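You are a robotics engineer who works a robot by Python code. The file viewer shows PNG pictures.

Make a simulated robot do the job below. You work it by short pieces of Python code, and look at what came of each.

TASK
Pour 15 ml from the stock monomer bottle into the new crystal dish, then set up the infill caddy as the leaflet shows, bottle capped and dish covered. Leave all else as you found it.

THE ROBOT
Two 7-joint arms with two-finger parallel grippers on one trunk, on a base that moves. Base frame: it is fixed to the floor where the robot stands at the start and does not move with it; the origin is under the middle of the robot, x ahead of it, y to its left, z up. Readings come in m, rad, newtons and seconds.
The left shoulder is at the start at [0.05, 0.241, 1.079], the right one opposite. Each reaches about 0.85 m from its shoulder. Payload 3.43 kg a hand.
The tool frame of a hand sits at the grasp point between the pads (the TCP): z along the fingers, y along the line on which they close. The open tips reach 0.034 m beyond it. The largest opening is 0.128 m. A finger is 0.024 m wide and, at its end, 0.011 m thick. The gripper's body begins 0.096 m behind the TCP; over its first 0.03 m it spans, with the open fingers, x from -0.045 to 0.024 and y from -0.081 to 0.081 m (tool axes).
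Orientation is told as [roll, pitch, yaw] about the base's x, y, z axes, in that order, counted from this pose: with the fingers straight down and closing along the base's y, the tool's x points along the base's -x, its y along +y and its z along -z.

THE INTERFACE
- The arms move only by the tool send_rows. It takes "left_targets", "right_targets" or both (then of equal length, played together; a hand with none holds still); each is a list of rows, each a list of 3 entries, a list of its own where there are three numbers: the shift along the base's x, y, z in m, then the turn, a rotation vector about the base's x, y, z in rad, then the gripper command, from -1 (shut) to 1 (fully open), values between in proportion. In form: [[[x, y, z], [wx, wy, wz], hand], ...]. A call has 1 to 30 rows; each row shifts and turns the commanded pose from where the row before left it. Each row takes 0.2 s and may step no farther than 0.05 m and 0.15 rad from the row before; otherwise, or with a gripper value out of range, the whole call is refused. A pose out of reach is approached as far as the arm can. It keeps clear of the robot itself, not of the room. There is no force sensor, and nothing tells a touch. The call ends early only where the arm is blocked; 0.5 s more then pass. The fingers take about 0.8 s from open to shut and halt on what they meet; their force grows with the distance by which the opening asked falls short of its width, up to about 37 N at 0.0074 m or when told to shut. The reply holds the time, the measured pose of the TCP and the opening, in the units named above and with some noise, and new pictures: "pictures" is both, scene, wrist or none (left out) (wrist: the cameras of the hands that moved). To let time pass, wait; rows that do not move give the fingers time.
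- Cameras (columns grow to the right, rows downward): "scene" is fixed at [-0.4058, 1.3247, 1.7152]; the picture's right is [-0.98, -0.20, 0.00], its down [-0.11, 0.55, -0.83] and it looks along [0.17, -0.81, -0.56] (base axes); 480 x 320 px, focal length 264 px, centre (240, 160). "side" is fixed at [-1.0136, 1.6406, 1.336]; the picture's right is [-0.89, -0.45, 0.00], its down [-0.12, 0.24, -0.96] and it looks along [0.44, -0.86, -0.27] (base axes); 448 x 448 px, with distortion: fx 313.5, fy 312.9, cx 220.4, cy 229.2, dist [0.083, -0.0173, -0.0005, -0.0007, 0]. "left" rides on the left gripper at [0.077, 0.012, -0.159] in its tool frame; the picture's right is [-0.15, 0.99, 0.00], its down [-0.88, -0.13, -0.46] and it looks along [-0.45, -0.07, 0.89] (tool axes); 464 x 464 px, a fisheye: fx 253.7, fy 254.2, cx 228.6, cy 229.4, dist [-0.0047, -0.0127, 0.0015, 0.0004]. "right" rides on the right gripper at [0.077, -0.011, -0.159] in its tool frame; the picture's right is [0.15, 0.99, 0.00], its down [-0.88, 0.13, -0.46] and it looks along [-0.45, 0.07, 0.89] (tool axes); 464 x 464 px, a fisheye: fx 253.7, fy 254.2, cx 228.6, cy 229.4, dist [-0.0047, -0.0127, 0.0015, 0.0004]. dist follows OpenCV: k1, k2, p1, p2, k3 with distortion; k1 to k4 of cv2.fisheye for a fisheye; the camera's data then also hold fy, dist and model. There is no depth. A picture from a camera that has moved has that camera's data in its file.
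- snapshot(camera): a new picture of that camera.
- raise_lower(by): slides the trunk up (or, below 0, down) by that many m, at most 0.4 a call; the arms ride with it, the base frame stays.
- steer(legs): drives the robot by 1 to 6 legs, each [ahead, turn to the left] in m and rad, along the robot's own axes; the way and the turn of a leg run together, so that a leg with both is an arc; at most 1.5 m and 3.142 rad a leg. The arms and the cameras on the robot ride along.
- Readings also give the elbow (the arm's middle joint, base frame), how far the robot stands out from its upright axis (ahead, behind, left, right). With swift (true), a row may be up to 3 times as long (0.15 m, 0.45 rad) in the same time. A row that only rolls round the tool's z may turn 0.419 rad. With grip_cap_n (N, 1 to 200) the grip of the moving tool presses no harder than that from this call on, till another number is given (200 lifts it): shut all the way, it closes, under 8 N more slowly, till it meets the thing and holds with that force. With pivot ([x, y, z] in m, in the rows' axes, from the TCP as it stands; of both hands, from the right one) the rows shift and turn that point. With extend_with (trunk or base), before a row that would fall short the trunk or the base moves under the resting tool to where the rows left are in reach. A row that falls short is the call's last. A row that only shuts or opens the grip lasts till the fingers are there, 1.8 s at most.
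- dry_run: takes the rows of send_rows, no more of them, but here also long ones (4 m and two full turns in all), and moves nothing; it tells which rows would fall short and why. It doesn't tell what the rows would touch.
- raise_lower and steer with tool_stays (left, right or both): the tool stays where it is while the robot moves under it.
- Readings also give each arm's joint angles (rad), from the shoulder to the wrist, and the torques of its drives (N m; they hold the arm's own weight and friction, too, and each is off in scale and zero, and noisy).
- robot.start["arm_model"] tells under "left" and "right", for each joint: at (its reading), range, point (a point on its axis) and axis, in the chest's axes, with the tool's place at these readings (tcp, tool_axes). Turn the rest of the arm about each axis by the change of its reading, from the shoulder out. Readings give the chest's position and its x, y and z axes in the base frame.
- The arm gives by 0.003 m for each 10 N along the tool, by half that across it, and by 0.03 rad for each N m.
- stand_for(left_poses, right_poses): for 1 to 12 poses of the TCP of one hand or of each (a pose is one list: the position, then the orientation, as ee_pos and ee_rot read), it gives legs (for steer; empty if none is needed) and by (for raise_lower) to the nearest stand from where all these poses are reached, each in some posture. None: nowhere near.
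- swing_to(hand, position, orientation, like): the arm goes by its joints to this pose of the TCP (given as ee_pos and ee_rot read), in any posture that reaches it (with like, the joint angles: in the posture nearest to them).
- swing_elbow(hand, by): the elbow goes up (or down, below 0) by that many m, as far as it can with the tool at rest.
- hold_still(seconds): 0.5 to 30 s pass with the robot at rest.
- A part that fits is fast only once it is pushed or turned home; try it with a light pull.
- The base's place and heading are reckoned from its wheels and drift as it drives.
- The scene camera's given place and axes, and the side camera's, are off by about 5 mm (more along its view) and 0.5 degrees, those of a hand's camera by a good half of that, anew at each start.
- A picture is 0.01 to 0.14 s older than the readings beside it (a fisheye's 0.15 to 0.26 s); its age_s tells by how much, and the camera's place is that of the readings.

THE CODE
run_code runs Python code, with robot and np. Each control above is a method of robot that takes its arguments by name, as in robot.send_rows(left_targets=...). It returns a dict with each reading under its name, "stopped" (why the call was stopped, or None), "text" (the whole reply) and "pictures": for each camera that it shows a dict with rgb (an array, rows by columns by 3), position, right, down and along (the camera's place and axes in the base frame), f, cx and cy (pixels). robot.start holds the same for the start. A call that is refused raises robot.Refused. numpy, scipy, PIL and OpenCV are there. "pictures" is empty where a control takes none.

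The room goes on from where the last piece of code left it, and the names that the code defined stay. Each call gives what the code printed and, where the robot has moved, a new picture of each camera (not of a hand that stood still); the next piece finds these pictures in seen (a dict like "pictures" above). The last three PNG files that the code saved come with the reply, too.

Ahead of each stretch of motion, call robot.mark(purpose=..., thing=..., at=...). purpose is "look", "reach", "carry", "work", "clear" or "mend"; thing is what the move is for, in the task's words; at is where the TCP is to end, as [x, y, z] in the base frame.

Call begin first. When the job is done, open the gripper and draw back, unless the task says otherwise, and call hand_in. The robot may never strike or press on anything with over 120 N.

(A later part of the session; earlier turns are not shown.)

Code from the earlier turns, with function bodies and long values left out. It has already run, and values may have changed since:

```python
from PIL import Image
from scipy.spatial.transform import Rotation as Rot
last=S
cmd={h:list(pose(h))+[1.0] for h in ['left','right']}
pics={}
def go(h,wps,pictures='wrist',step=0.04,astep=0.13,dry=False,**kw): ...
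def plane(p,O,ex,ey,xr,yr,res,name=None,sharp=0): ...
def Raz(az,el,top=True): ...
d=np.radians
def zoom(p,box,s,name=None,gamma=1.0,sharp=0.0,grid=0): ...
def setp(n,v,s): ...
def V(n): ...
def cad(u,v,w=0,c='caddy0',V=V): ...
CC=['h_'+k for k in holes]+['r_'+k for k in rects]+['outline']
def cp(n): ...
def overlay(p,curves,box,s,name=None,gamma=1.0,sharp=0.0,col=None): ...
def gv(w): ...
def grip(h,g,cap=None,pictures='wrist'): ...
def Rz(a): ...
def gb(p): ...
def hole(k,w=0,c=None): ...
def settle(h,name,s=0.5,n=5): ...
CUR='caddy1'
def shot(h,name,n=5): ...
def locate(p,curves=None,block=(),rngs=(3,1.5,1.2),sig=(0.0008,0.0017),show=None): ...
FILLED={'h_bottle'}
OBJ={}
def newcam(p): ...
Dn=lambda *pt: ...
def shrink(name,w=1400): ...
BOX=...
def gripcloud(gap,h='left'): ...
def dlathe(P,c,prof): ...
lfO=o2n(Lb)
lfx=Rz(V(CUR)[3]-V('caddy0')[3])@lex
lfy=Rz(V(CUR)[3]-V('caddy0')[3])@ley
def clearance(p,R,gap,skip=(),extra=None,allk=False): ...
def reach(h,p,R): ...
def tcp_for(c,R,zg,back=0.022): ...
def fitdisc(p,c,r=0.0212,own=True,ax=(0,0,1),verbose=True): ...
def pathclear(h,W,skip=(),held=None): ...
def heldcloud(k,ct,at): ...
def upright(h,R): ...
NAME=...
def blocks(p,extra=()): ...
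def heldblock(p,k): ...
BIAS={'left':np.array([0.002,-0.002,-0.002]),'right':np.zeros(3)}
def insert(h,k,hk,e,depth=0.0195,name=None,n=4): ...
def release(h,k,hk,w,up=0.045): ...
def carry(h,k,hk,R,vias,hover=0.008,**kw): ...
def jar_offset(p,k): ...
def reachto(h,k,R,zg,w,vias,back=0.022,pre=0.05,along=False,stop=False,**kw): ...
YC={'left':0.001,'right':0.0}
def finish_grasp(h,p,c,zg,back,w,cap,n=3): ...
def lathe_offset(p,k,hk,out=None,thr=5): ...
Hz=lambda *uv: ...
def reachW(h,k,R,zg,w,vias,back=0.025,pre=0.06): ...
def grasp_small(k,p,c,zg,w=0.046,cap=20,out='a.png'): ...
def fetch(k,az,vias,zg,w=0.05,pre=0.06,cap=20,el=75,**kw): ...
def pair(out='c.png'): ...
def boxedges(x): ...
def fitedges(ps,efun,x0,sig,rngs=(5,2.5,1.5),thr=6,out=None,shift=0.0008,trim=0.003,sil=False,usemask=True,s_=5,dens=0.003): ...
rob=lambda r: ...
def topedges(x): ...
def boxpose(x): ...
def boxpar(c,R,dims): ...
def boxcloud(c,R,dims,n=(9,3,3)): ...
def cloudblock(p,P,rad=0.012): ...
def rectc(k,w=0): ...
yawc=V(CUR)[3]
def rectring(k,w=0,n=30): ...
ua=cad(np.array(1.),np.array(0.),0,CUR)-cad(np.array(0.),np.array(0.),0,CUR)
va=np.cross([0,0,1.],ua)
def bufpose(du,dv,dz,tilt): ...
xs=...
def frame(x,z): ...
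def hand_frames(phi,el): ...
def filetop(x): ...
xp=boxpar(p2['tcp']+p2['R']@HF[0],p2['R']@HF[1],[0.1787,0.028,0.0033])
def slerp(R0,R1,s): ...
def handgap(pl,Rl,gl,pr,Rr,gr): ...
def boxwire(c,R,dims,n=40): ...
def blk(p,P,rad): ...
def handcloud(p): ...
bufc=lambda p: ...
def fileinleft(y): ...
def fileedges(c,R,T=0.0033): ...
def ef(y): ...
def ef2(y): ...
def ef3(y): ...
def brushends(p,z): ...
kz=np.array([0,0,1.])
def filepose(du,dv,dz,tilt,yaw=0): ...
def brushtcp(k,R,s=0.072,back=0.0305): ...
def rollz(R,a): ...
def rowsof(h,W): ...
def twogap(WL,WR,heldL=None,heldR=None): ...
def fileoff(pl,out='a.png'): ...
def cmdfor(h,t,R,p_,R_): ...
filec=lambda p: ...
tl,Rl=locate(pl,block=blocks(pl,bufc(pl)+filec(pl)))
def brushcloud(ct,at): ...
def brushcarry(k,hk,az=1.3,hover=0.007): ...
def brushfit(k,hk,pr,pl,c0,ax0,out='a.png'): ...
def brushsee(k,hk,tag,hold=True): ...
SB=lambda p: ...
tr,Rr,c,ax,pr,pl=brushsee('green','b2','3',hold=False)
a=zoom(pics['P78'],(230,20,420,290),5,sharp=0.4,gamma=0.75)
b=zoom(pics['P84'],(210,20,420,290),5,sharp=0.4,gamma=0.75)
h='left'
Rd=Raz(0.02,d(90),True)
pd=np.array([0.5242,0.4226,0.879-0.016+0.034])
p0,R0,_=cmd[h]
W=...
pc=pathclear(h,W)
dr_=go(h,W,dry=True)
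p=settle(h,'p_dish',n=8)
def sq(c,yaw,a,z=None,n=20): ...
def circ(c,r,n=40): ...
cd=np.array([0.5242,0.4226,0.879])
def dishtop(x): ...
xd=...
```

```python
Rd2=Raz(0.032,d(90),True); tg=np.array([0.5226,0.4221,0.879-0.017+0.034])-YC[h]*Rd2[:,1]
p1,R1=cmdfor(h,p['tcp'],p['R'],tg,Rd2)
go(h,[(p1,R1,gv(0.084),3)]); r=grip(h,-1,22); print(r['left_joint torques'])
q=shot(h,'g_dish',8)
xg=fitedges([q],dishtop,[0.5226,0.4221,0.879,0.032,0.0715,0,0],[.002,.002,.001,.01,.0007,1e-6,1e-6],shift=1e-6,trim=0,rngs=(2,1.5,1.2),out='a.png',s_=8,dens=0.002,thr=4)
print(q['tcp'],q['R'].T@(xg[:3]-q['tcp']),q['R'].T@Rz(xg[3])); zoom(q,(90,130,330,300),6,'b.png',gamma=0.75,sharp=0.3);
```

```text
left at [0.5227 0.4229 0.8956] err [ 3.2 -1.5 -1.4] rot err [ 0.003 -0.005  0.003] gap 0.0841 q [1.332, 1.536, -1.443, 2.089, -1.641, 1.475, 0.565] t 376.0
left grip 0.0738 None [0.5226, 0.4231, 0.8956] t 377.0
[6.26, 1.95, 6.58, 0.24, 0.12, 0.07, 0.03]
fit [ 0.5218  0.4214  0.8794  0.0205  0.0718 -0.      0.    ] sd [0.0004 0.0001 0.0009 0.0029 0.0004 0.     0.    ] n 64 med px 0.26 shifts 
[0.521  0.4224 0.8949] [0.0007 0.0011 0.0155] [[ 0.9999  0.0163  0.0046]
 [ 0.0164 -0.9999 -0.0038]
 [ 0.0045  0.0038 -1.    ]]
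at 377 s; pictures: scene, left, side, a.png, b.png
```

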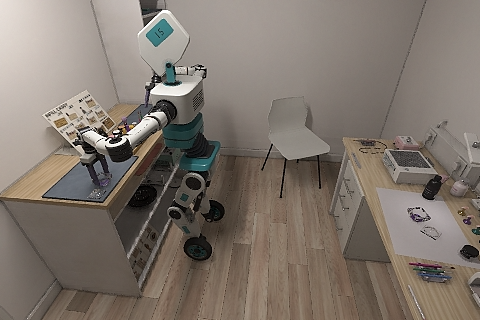

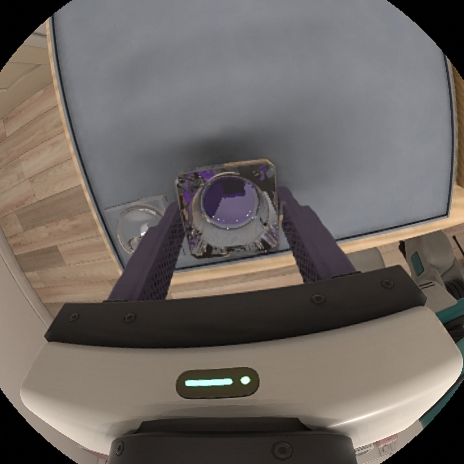

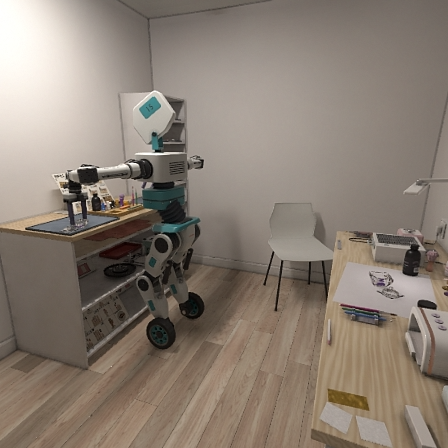

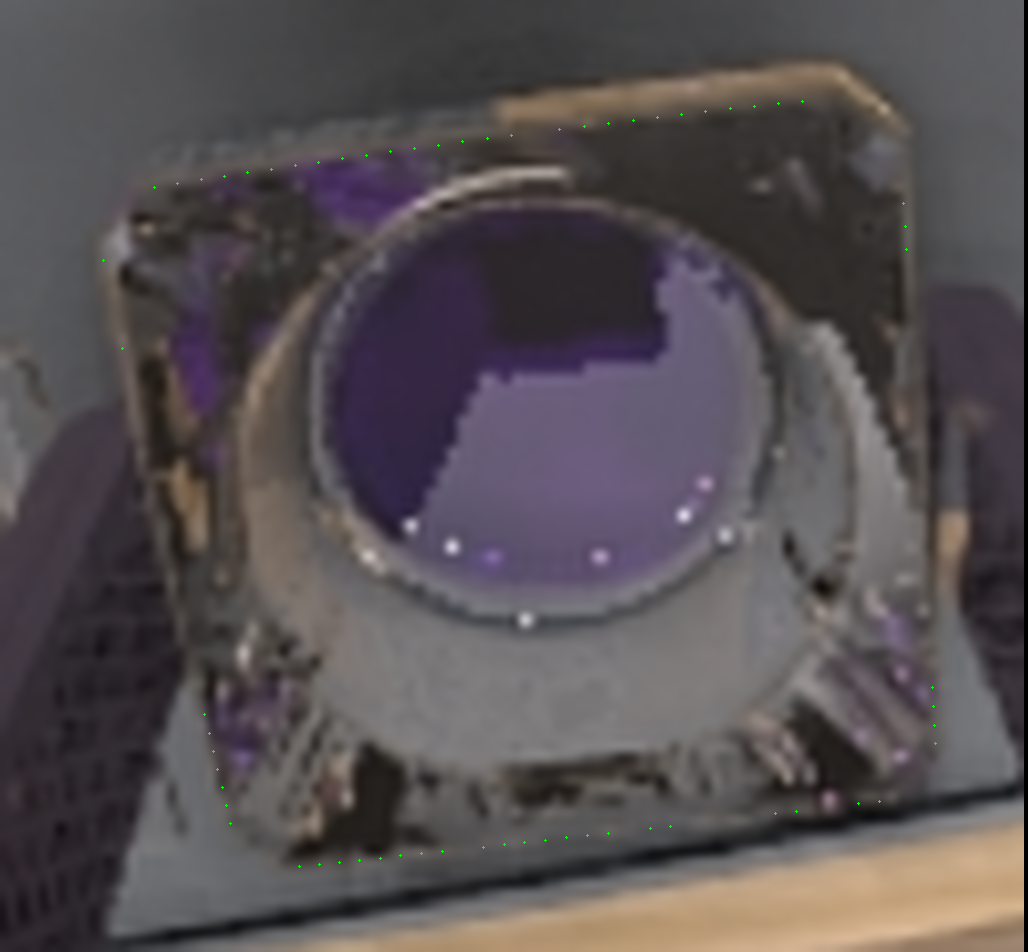

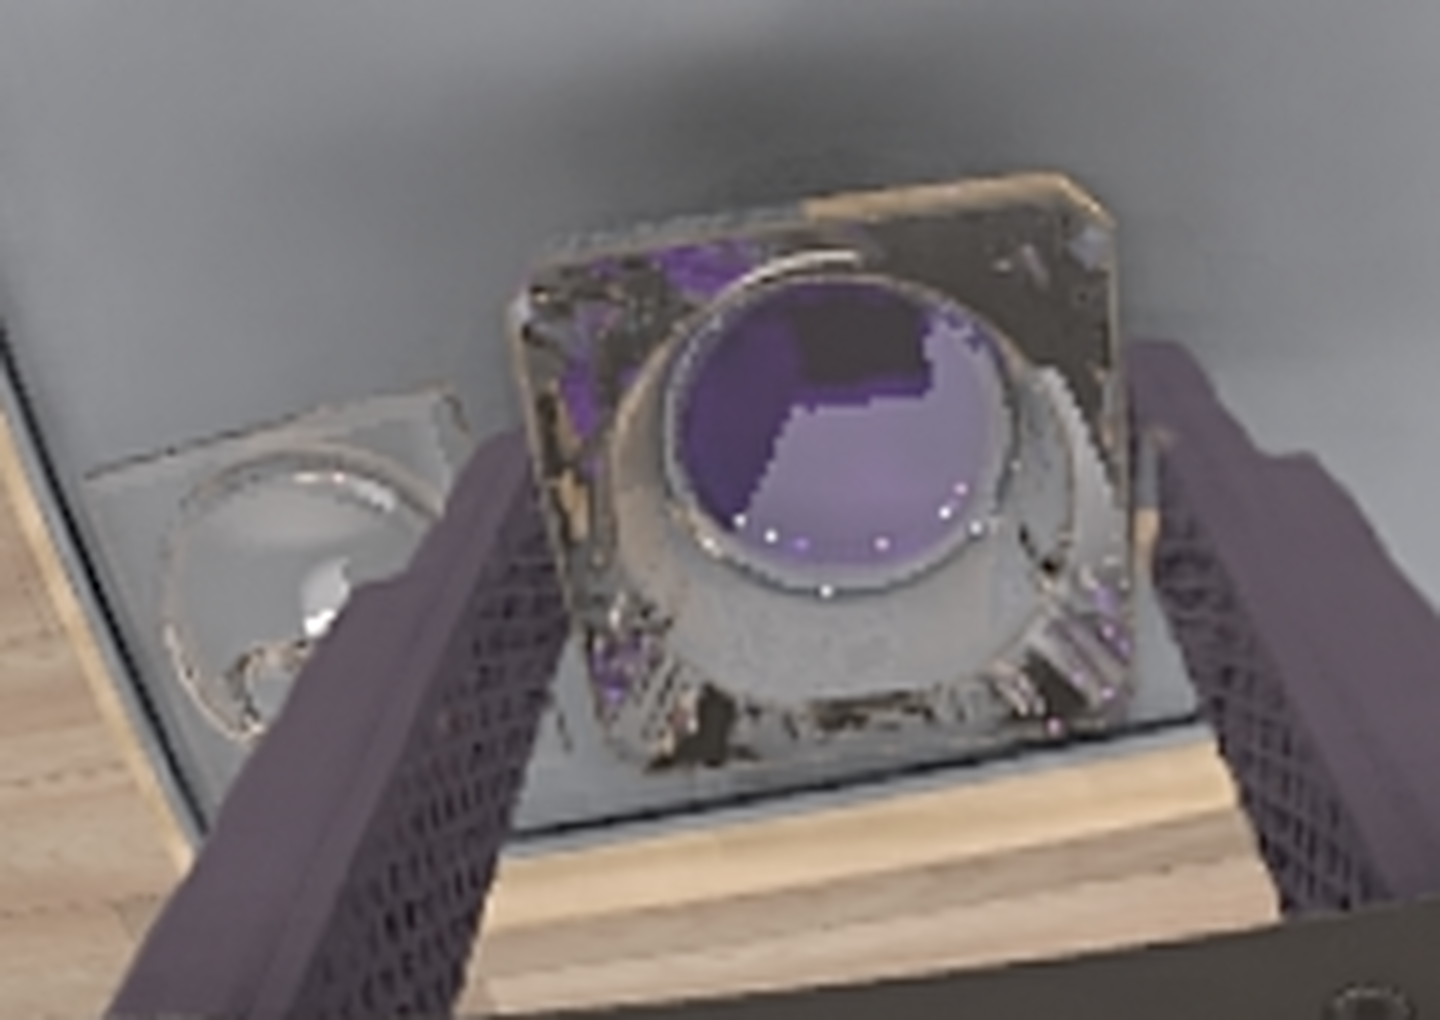

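```python
def bez(P,n,R0,R1):
    P=np.array(P); W=[]
    from math import comb
    m=len(P)-1; ss=np.linspace(0,1,400); C=sum(comb(m,i)*(ss**i*(1-ss)**(m-i))[:,None]*P[i] for i in range(m+1)); L=np.r_[0,np.cumsum(np.linalg.norm(np.diff(C,axis=0),axis=1))]
    for k in range(1,n+1):
        u=k/n; s=0.5*(10*u**3-15*u**4+6*u**5)+0.5*(3*u*u-2*u**3); W.append((np.array([np.interp(s*L[-1],L,C[:,j]) for j in range(3)]),slerp(R0,R1,np.clip((s-0.08)/0.8,0,1)),None,1))
    return W
HD=(np.array([0.0002,0.001,0.0155]),q['R'].T@Rz(0.032)); DH=0.0445
Rt=Rz(yawc)@HD[1].T; ph=rectc('r_sq',0.006+DH)-Rt@HD[0]-BIAS[h]; p0,R0,_=cmd[h]; print(ph)
W=bez([p0,p0+[0,0,0.07],p0+[0.01,-0.03,0.06],ph+[-0.02,0.06,0.02],ph+[0,0,0.03],ph],18,R0,Rt)
BOXd=BOX.pop('dish'); hcD=np.vstack([sq(np.array([0,0,-z]),0,a,n=7) for z,a in ((0,0.037),(0.025,0.037),(0.0445,0.028))])@HD[1].T+HD[0]
pc=pathclear(h,W,held=hcD); dr_=go(h,W,dry=True); print(pc,dr_); print([(w[0].round(3).tolist()) for w in W])
assert min(pc[2:])[0]>=8 and 'every' in dr_
robot.mark(purpose='carry',thing=NAME['dish'],at=(ph-[0,0,0.026]).tolist()); go(h,W); p=settle(h,'h_dish',n=8); print(last['left_joint torques'],last['left_finger_gap'])
tl,Rl=locate(p,block=blocks(p,bufc(p)+filec(p)+SB(p)+blk(p,hcD@p['R'].T+p['tcp'],0.003)+blk(p,[p['tcp']+p['R']@HD[0]],0.035)))
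cdp=tl+Rl@HD[0]; xp=boxpar(cdp,Rl@HD[1],[0,0,0]); 
xs=fitedges([p],dishtop,np.r_[xp[:4],0.0718,xp[7:]],[.001,.001,.001,.01,.0003,0.02,0.02],shift=1e-6,trim=0,rngs=(2,1.5,1.2),dens=0.002,thr=4)
f3=lambda e:(np.array([e@ua,e@va,e[2]])*1000).round(1); print('pred',f3(cdp-rectc('r_sq',DH)),xp[3]-yawc,xp[7:],'seen',f3(xs[:3]-rectc('r_sq',DH)),xs[3]-yawc)
overlay(p,[rectring('r_sq'),sq(cdp,xp[3],0.037)],(140,110,330,290),7,'a.png',gamma=0.8)
pr=shot('right','h_dishR',8); zoom(pr,(190,210,280,280),12,'b.png',gamma=0.8,sharp=0.3);
```

```text
[0.5803 0.0974 0.9244]
[(1, 'lid'), (1, 'lid'), (3, 'lid'), (15, 'lid'), (32, 'lid'), (52, 'lid'), (75, 'lid'), (82, 'mat'), (83, 'mat'), (75, 'caddy'), (59, 'caddy'), (44, 'blue'), (37, 'blue'), (34, 'blue'), (31, 'whiteb'), (30, 'blue'), (29, 'whiteb'), (27, 'whiteb')] every row is in reach
[[0.52, 0.424, 0.899], [0.52, 0.424, 0.906], [0.52, 0.423, 0.917], [0.522, 0.415, 0.932], [0.525, 0.396, 0.943], [0.53, 0.369, 0.949], [0.535, 0.339, 0.951], [0.541, 0.306, 0.952], [0.546, 0.272, 0.951], [0.552, 0.238, 0.95], [0.558, 0.205, 0.949], [0.564, 0.175, 0.948], [0.569, 0.148, 0.945], [0.573, 0.126, 0.943], [0.577, 0.11, 0.939], [0.58, 0.1, 0.932], [0.58, 0.098, 0.926], [0.58, 0.097, 0.924]]
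Traceback (most recent call last):
  File "code161", line 13, in <module>
    assert min(pc[2:])[0]>=8 and 'every' in dr_
           ^^^^^^^^^^^^^^^^^^^^^^^^^^^^^^^^^^^^
AssertionError
at 377 s; pictures: scene, side
```

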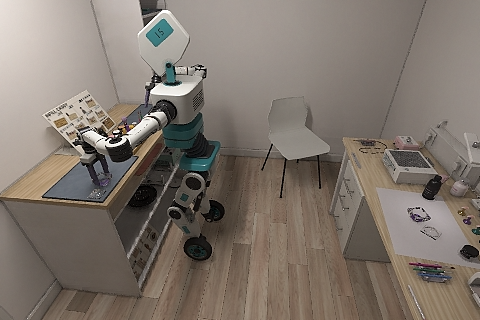

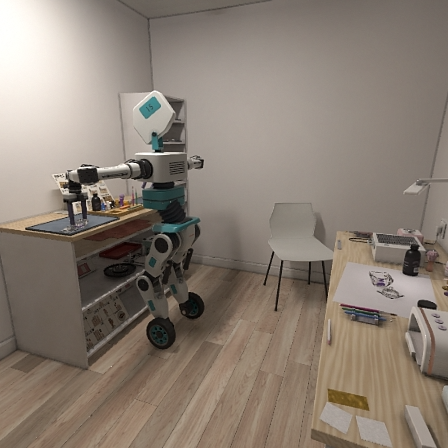

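```python
robot.mark(purpose='carry',thing=NAME['dish'],at=(ph-[0,0,0.026]).tolist()); go(h,W); p=settle(h,'h_dish',n=8); print(last['left_joint torques'],last['left_finger_gap'])
def dishsee(p):
    tl,Rl=locate(p,curves=[c_ for c_ in CC if c_ not in FILLED and c_!='r_sq'],block=blocks(p,bufc(p)+filec(p)+SB(p)+blk(p,hcD@p['R'].T+p['tcp'],0.002)+blk(p,[p['tcp']+p['R']@HD[0]],0.035)))
    cdp=tl+Rl@HD[0]; xp=boxpar(cdp,Rl@HD[1],[0,0,0]); 
    xs=fitedges([p],dishtop,np.r_[xp[:4],0.0725,xp[7:]],[.001,.001,.001,.01,.0005,0.02,0.02],shift=1e-6,trim=0,rngs=(2,1.5,1.2),dens=0.002,thr=4)
    print('pred',f3(cdp-rectc('r_sq',DH)),xp[3]-yawc,xp[7:],'seen',f3(xs[:3]-rectc('r_sq',DH)),xs[3]-yawc)
    overlay(p,[rectring('r_sq'),sq(cdp,xp[3],0.037)],(140,110,330,290),7,'a.png',gamma=0.8); return tl,Rl,xp,xs
f3=lambda e:(np.array([e@ua,e@va,e[2]])*1000).round(1)
tl,Rl,xp,xs=dishsee(p)
pr=shot('right','h_dishR',8); zoom(pr,(190,210,280,280),12,'b.png',gamma=0.8,sharp=0.3);
```

```text
left at [0.5833 0.0956 0.9231] err [ 3.  -1.8 -1.3] rot err [ 0.001 -0.003  0.007] gap 0.0738 q [1.471, 0.508, -1.499, 1.93, -1.653, 1.627, 1.496] t 381.1
[13.71, -0.52, 7.71, 0.88, 0.06, 0.05, 0.05] 0.0738
{'h_dish': (11, 0.26)}
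pic corr [ 0.7 -0.2  0.1  0.1  0.6  0.8] sd [0.4 0.5 0.8 1.5 1.6 1.5] true-cmd [ 3.  -4.  -3.3] [-0.002  0.     0.006]
fit [ 0.584   0.0924  0.9058  0.0858  0.0727  0.0078 -0.045 ] sd [0.0003 0.0001 0.0007 0.0029 0.0003 0.008  0.0058] n 71 med px 0.24 shifts 
pred [3.1 0.7 3.7] 0.006356556602867228 [-0.0016  0.0001] seen [3.2 1.  3.9] -0.0093650242385213
at 382 s; pictures: scene, left, side, a.png, b.png
```

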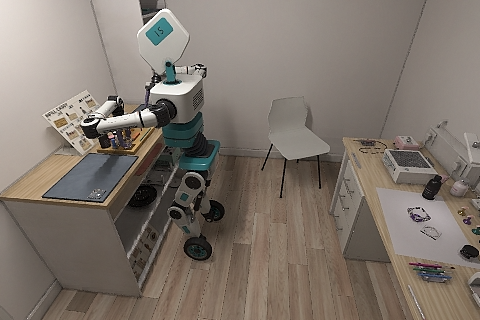

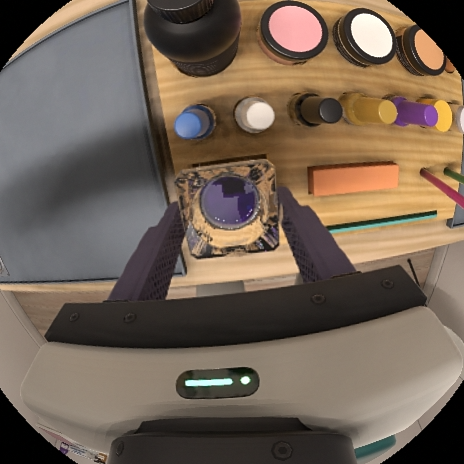

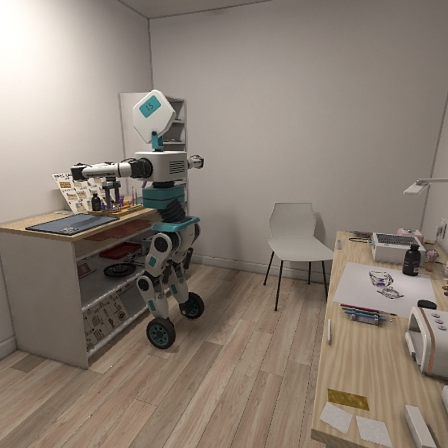

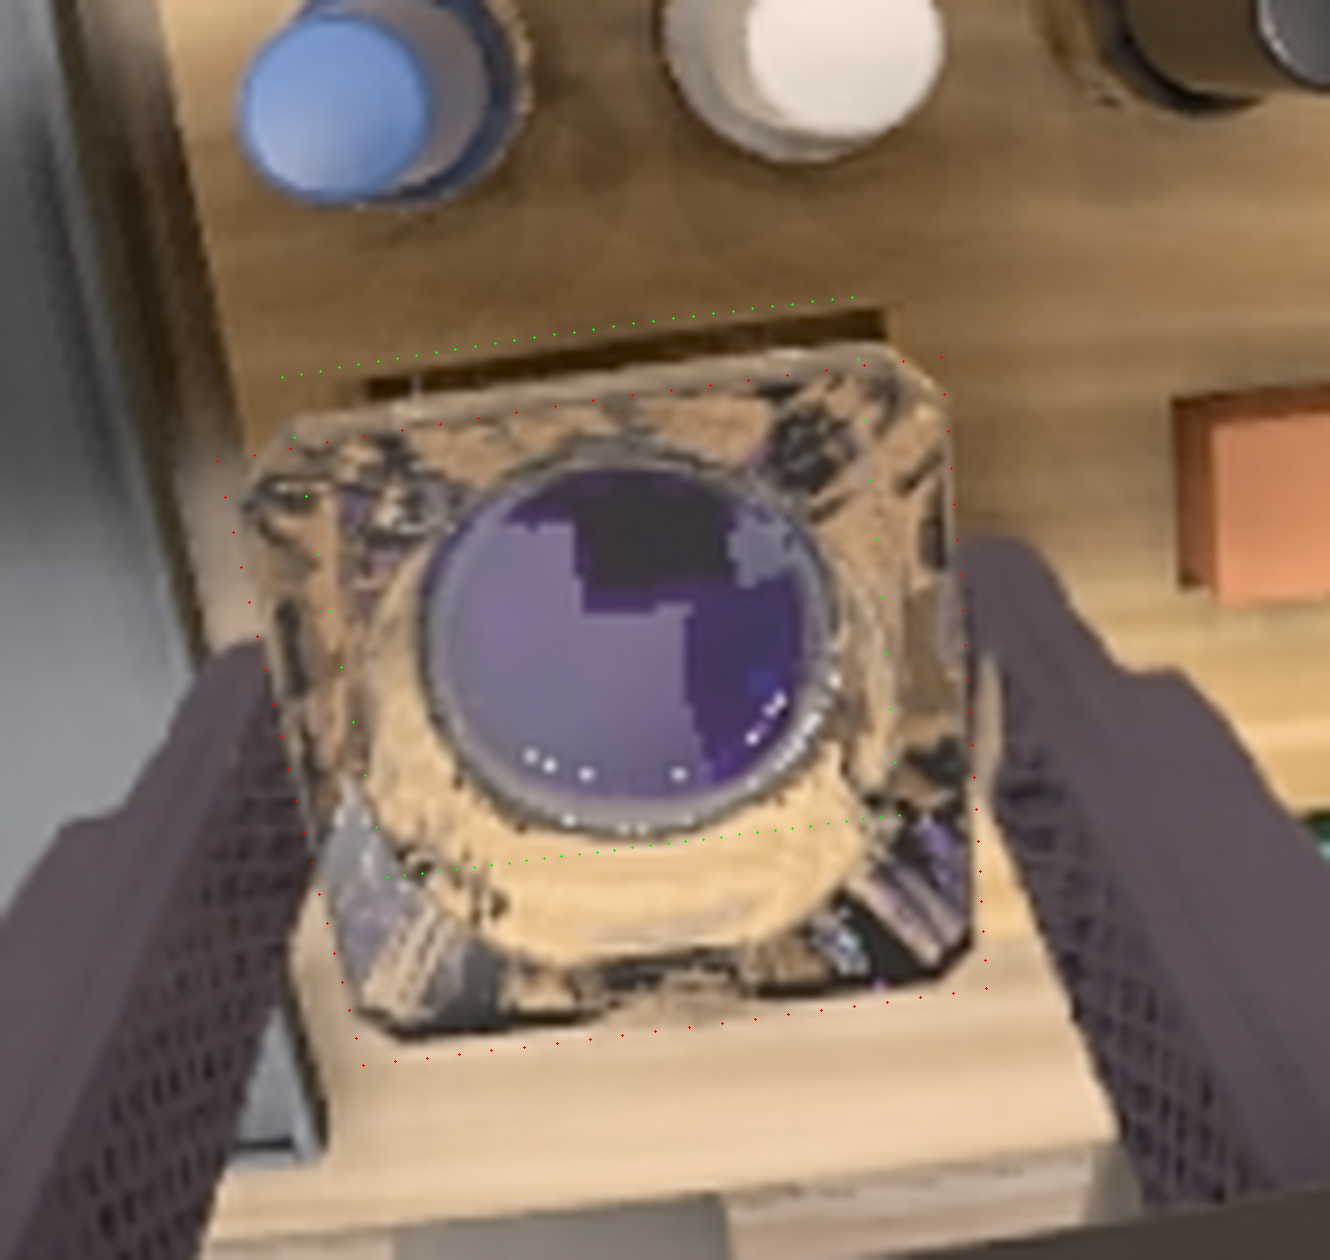

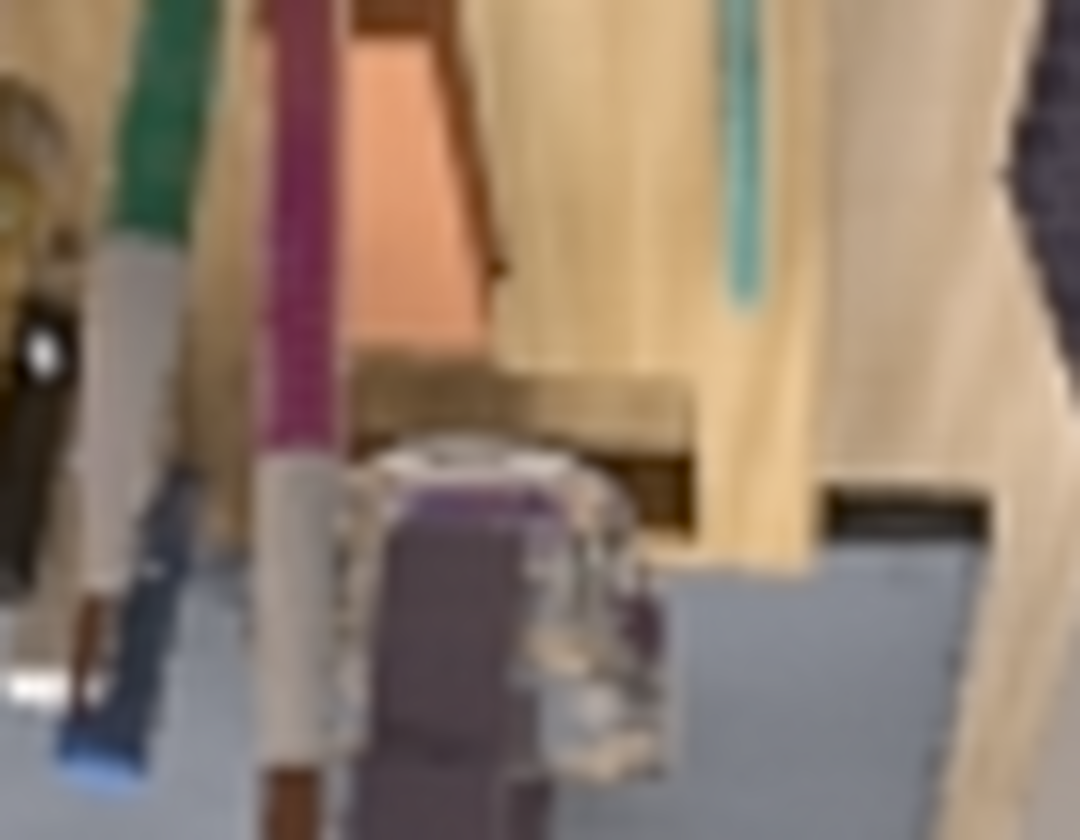

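```python
print(CC)
def caddycurves():
    s=np.linspace(-1,1,60); out=[cad(s*0.17,s*0+sg*0.12,0,CUR) for sg in (1,-1)]+[cad(s*0+sg*0.17,s*0.12,0,CUR) for sg in (1,-1)]
    out+=[rectring(k) for k in ('r_sq','r_buf','r_slot')]
    for k in CC:
        if k.startswith('h_'): out.append(circ(hole(k[2:]),V(k)[2],30))
    return np.vstack(out)
p0_=dict(p); p0_['name']='none'
overlay(p0_,[caddycurves()],(130,0,464,300),5,'a.png',gamma=0.8)
overlay(pr,[caddycurves()],(90,130,290,290),8,'b.png',gamma=0.8);
```

```text
['h_bottle', 'h_pink', 'h_white', 'h_orange', 'h_duster', 'h_s1', 'h_s2', 'h_s3', 'h_s4', 'h_s5', 'h_t1', 'h_t2', 'h_b1', 'h_b2', 'r_sq', 'r_buf', 'r_slot', 'outline']
at 382 s; pictures: a.png, b.png
```

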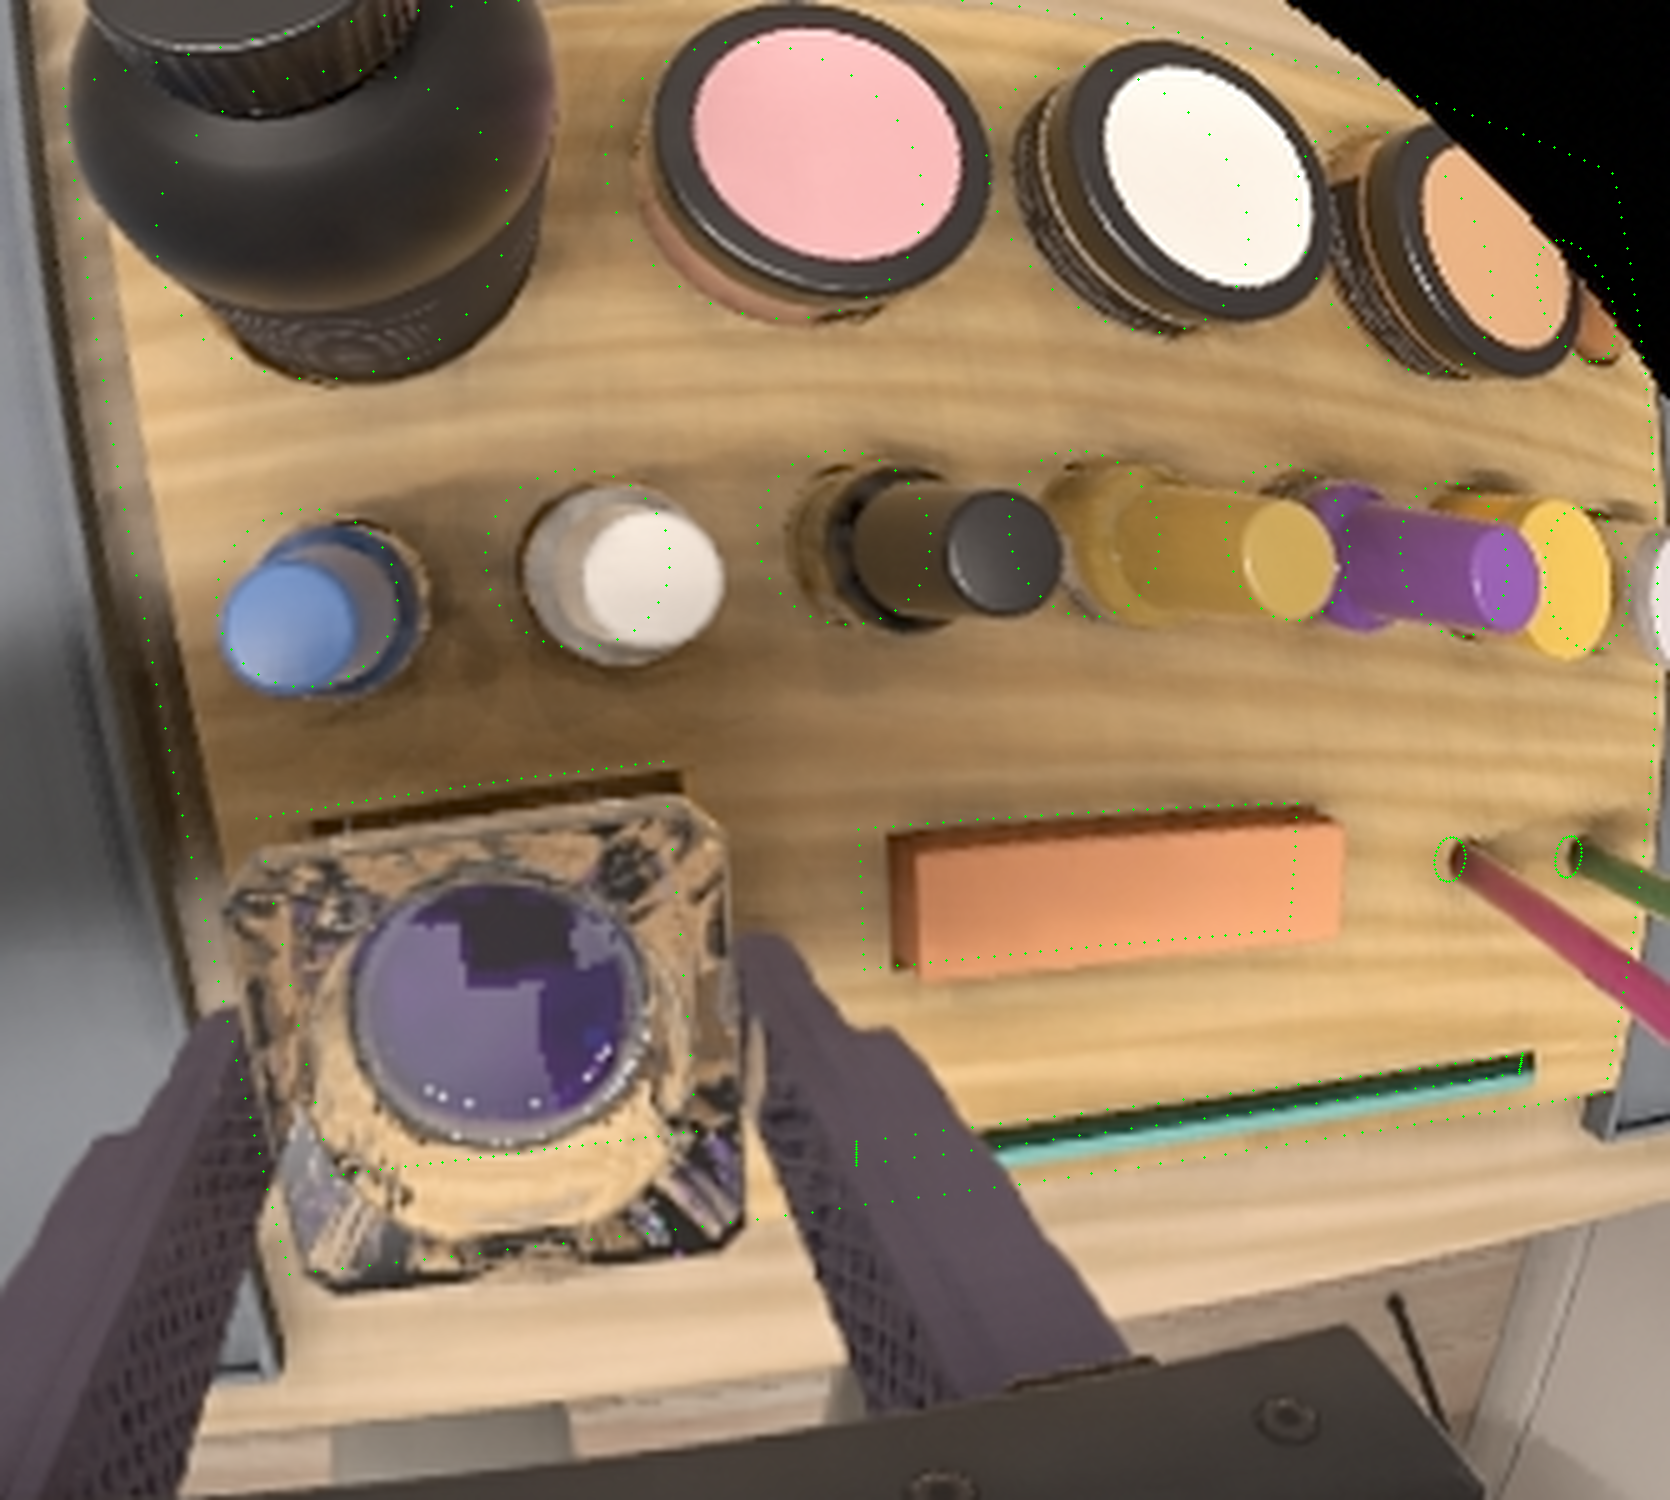

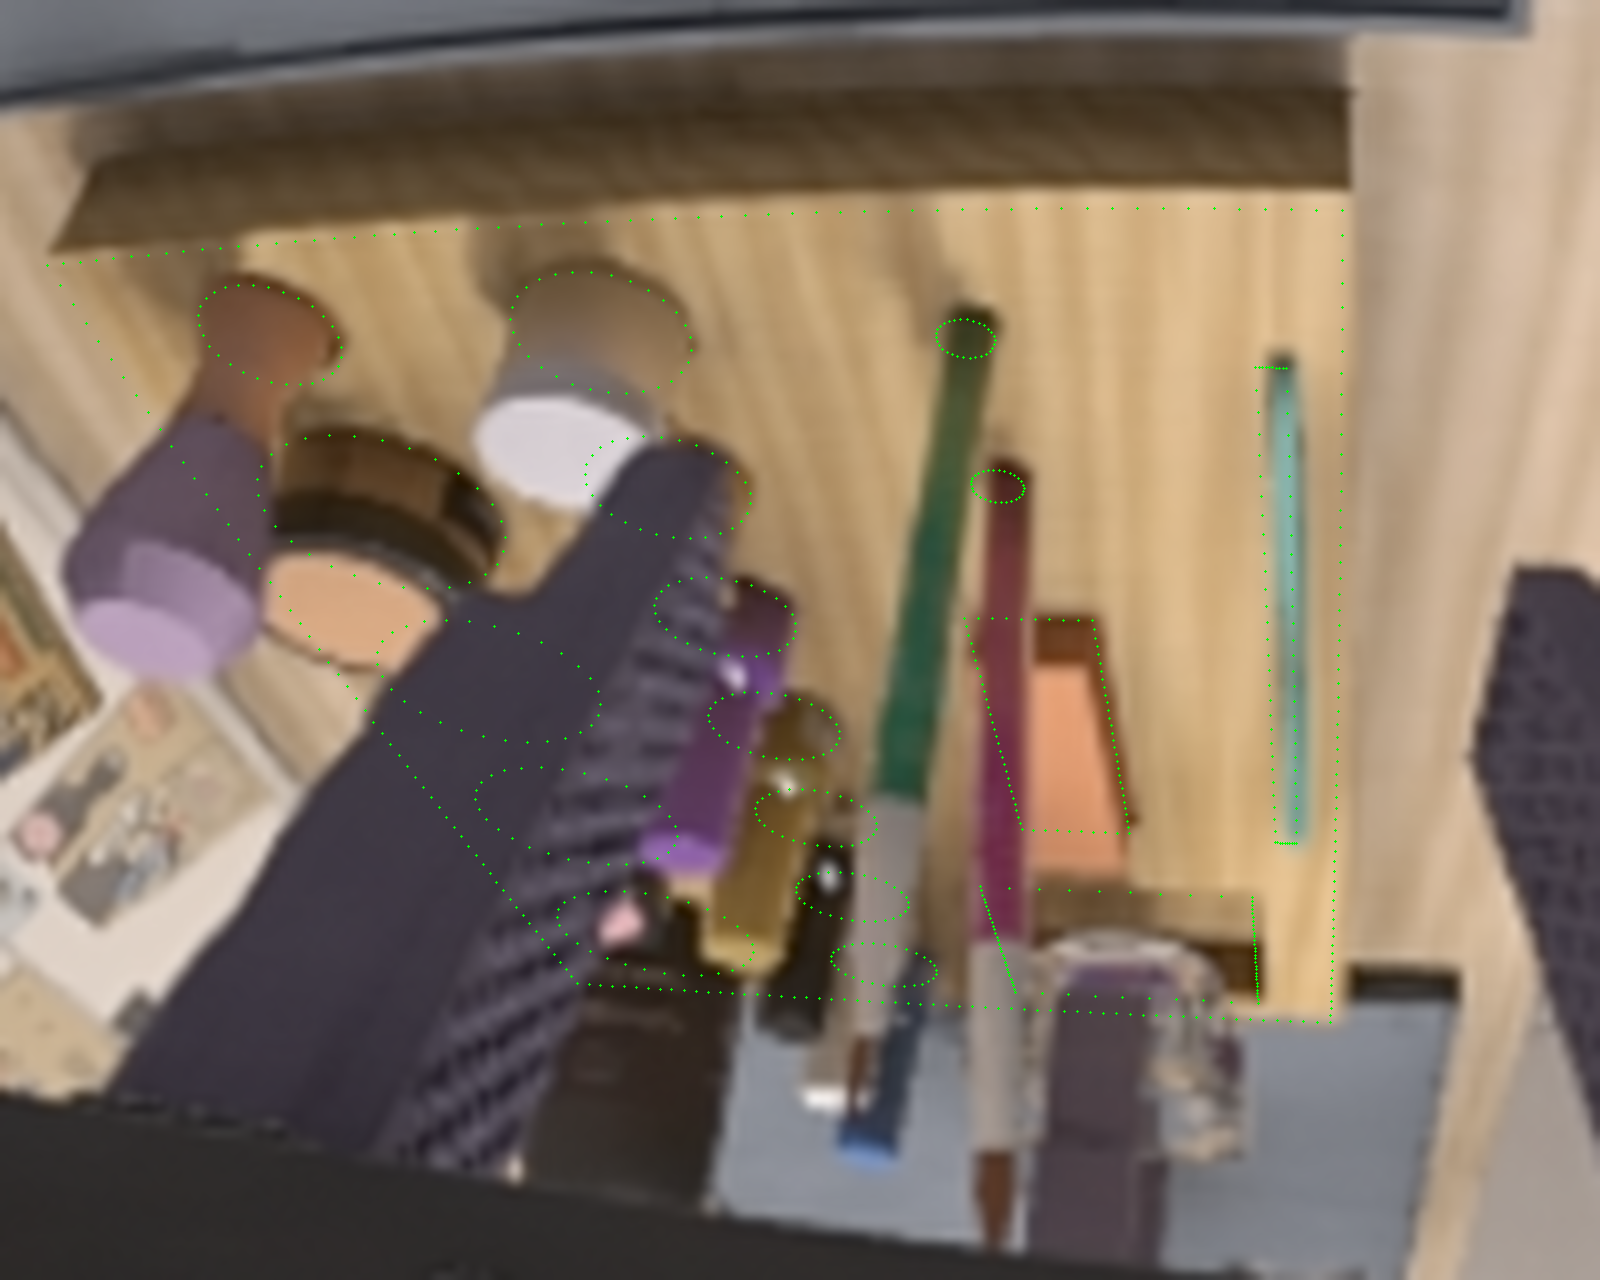

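```python
c1=V('caddy1').copy()
def fitcaddy(p,feats,x0=(0.004,-0.001,0),rngs=(3,2,1.5),free_z=0.001,out=None,box=None,s_=5):
    """feats: list of (u0,v0,u1,v1) straight edges on the caddy's top; camera taken as read"""
    p=dict(p); p['name']='none'
    def ef(x):
        o=c1[:3]+ua*x[0]+va*x[1]+kz*x[3]; R=Rz(x[2]); a,b=R@ua,R@va
        return [(o+a*f[0]+b*f[1],o+a*f[2]+b*f[3],kz,-kz) for f in feats]
    return fitedges([p],ef,np.r_[x0,0],[0.004,0.004,0.02,free_z],shift=1e-6,trim=0,rngs=rngs,usemask=False,out=out,s_=s_,dens=0.002,thr=6)
rs,rb,rl=V('r_sq'),V('r_buf'),V('r_slot')
featL=[(-0.17,0.06,-0.17,-0.02),(rs[0]+0.012,rs[3],rs[1]-0.002,rs[3]),(rb[0],rb[2]+0.002,rb[0],rb[3]-0.002),(rb[0]+0.003,rb[3],rb[1]-0.003,rb[3]),(-0.015,rl[3],rl[1]-0.003,rl[3]),(0.17,-0.115,0.17,-0.08),(0.0,-0.12,0.16,-0.12)]
xL=fitcaddy(p,featL,out='a.png')
featR=[(0.17,-0.115,0.17,0.115),(0.165,-0.12,-0.16,-0.12),(rs[0]+0.003,rs[2],rs[1]-0.003,rs[2]),(rb[1],rb[2]+0.001,rb[1],rb[2]+0.014)]
xR=fitcaddy(pr,featR,out='b.png')
for k in ('h_grey','p_magenta','r_fileR','g_magenta','p_green','g_green','hR_magenta1','hR_green1','i_green'):
    print(k,end=' '); fitcaddy(pics[k],[(0.17,-0.115,0.17,0.115),(0.165,-0.12,0.0,-0.12)],x0=(0.001,0,0))
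```

```text
fit [ 0.0054 -0.0011  0.0062 -0.0009] sd [0.0001 0.0001 0.0005 0.0002] n 274 med px 0.14 shifts 
fit [ 0.0049 -0.0024  0.0056  0.0013] sd [0.0008 0.0001 0.0007 0.0007] n 297 med px 0.22 shifts 
h_grey fit [-0.0004 -0.0025 -0.      0.0001] sd [0.0004 0.0004 0.0007 0.001 ] n 176 med px 0.11 shifts 
p_magenta fit [ 0.0006 -0.0009  0.0009  0.    ] sd [0.001  0.0002 0.0011 0.001 ] n 170 med px 0.1 shifts 
r_fileR fit [ 0.0007 -0.0009  0.0017  0.    ] sd [0.001  0.0003 0.0011 0.001 ] n 159 med px 0.11 shifts 
g_magenta fit [ 0.0008  0.0009  0.0002 -0.    ] sd [0.0011 0.0003 0.001  0.001 ] n 155 med px 0.1 shifts 
p_green fit [ 0.0021 -0.0013  0.0066 -0.0001] sd [0.001  0.0002 0.0012 0.001 ] n 162 med px 0.13 shifts 
g_green fit [ 0.0048 -0.0014  0.0069 -0.0003] sd [0.0011 0.0002 0.0013 0.001 ] n 160 med px 0.11 shifts 
hR_magenta1 fit [ 0.0009 -0.0001 -0.0022  0.    ] sd [0.0007 0.0001 0.0007 0.001 ] n 171 med px 0.11 shifts 
hR_green1 fit [ 0.0028 -0.002   0.0043 -0.0001] sd [0.0009 0.0002 0.0009 0.001 ] n 152 med px 0.09 shifts 
i_green fit [ 0.0054 -0.0018  0.0069 -0.0003] sd [0.0011 0.0001 0.0008 0.001 ] n 184 med px 0.12 shifts
at 382 s; pictures: a.png, b.png
```

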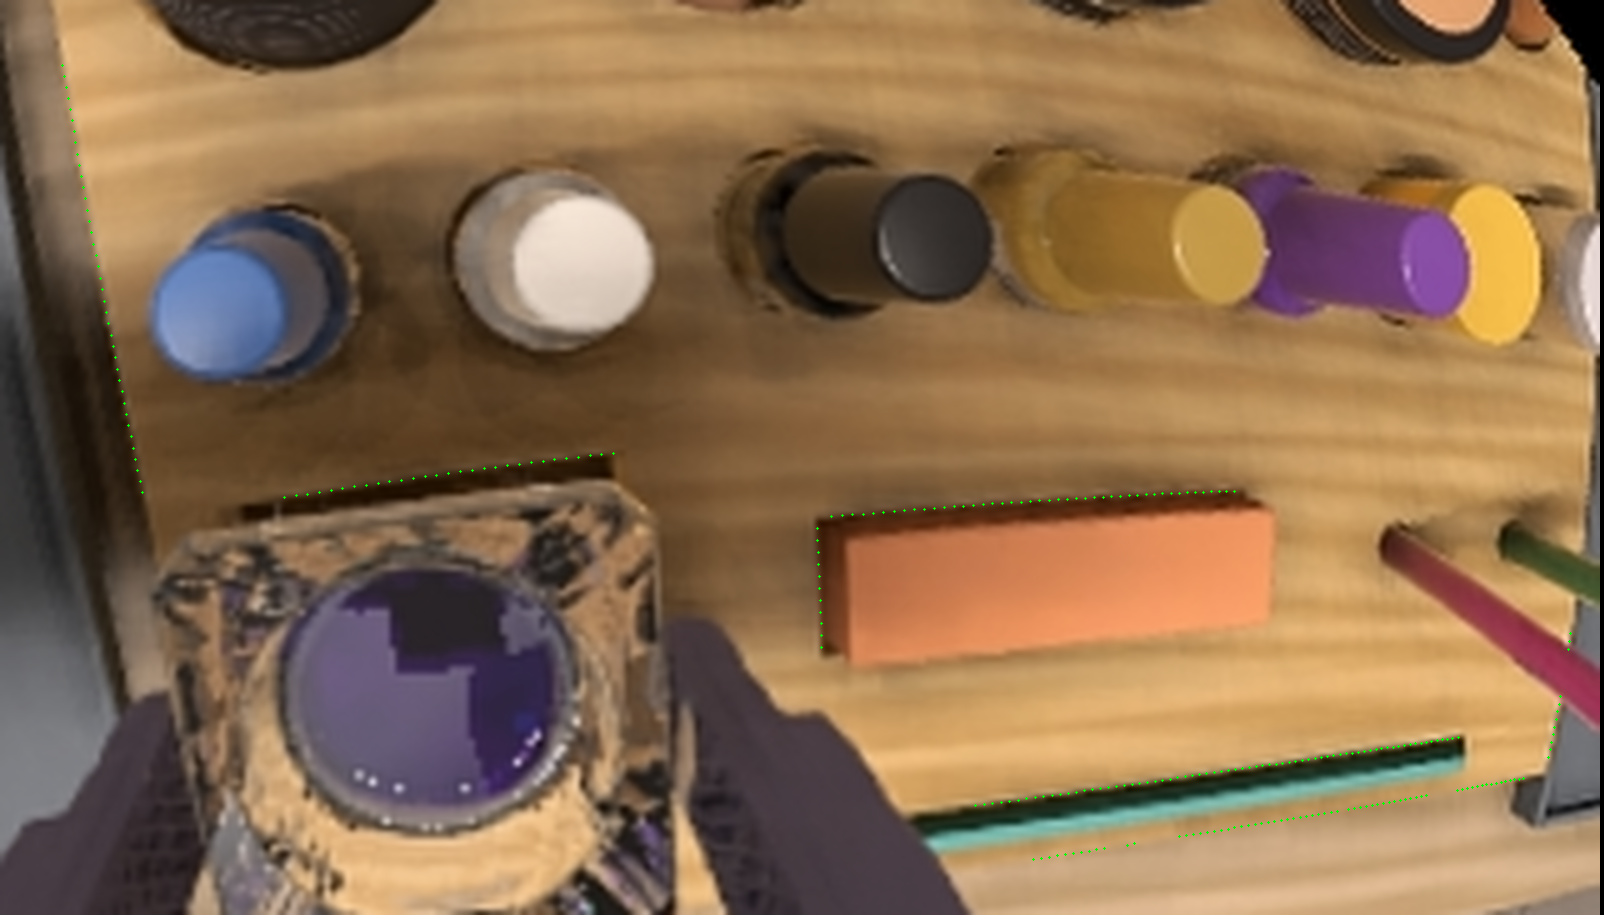

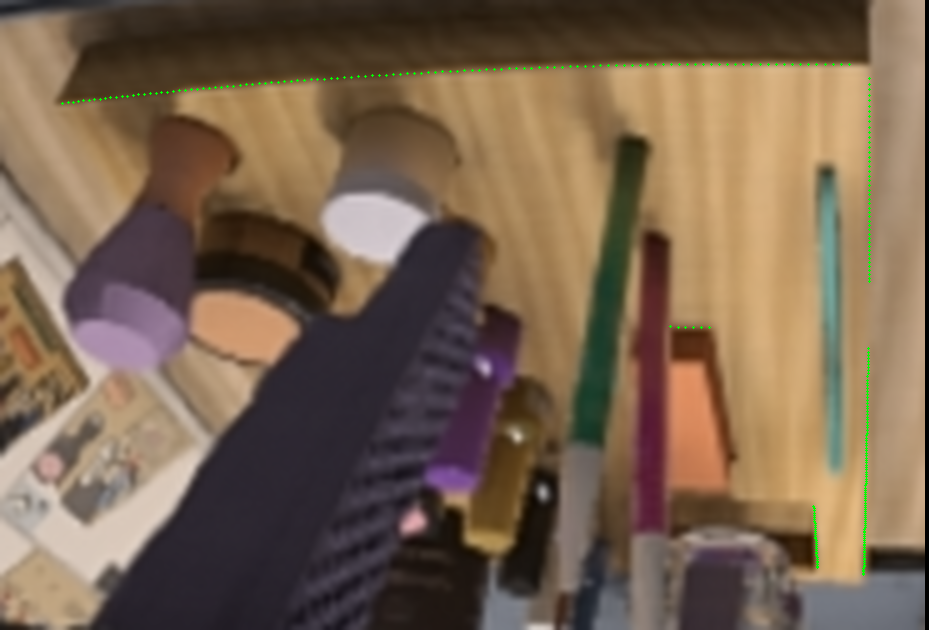

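```python
c2=np.r_[c1[:3]+ua*0.005-va*0.0016,c1[3]+0.006]; setp('caddy2',c2,[1e-3]*4); CUR='caddy2'; yawc=c2[3]
dsh=c2[:3]-c1[:3]
for k in OBJ: OBJ[k]=c2[:3]+Rz(0.006)@(OBJ[k]-c1[:3])
ua=Rz(0.006)@ua; va=Rz(0.006)@va; c1=c2.copy()
def dishrel(p,feats=None):
    x=fitcaddy(p,feats or featL,x0=(0,0,0)); o=c1[:3]+ua*x[0]+va*x[1]+kz*x[3]; R=Rz(x[2]); pc_=o+R@(ua*(rs[0]+rs[1])/2+va*(rs[2]+rs[3])/2)
    cdp=p['tcp']+p['R']@HD[0]; Rdish=p['R']@HD[1]; e=cdp-DH*Rdish[:,2]-pc_; yw=np.arctan2(Rdish[1,0],Rdish[0,0])-yawc-x[2]
    print('dish bottom - pocket',f3(e),'top',f3(cdp-pc_),'yaw',round(yw,4)); return e,yw,pc_,cdp
e,yw,pc_,cdp=dishrel(p)
xR=fitcaddy(pr,featR,x0=(0,0,0)); pcR=rectc('r_sq')+ua*xR[0]+va*xR[1]+kz*xR[3]
pr0=dict(pr); pr0['name']='none'; cR_=cdp-pc_+pcR
overlay(pr0,[sq(cR_,yawc,0.037,n=10),sq(cR_-[0,0,0.02],yawc,0.037,n=10),sq(pcR,yawc,0.0365,n=10)],(205,230,265,285),18,'a.png',gamma=0.8,sharp=0.3)
p0_=dict(p); p0_['name']='none'; overlay(p0_,[sq(pc_,yawc,0.0365),sq(cdp,yawc+yw,0.037),sq(cdp-[0,0,0.02],yawc+yw,0.037)],(160,140,300,280),9,'b.png',gamma=0.8);
```

```text
fit [ 0.0004  0.0004  0.0002 -0.0009] sd [0.0001 0.0001 0.0005 0.0002] n 275 med px 0.14 shifts 
dish bottom - pocket [-3.5  2.6  4.8] top [-3.5  2.6 49.3] yaw 0.0006
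fit [-0.     -0.0008 -0.0004  0.0014] sd [0.0008 0.0001 0.0007 0.0007] n 298 med px 0.22 shifts
at 382 s; pictures: a.png, b.png
```

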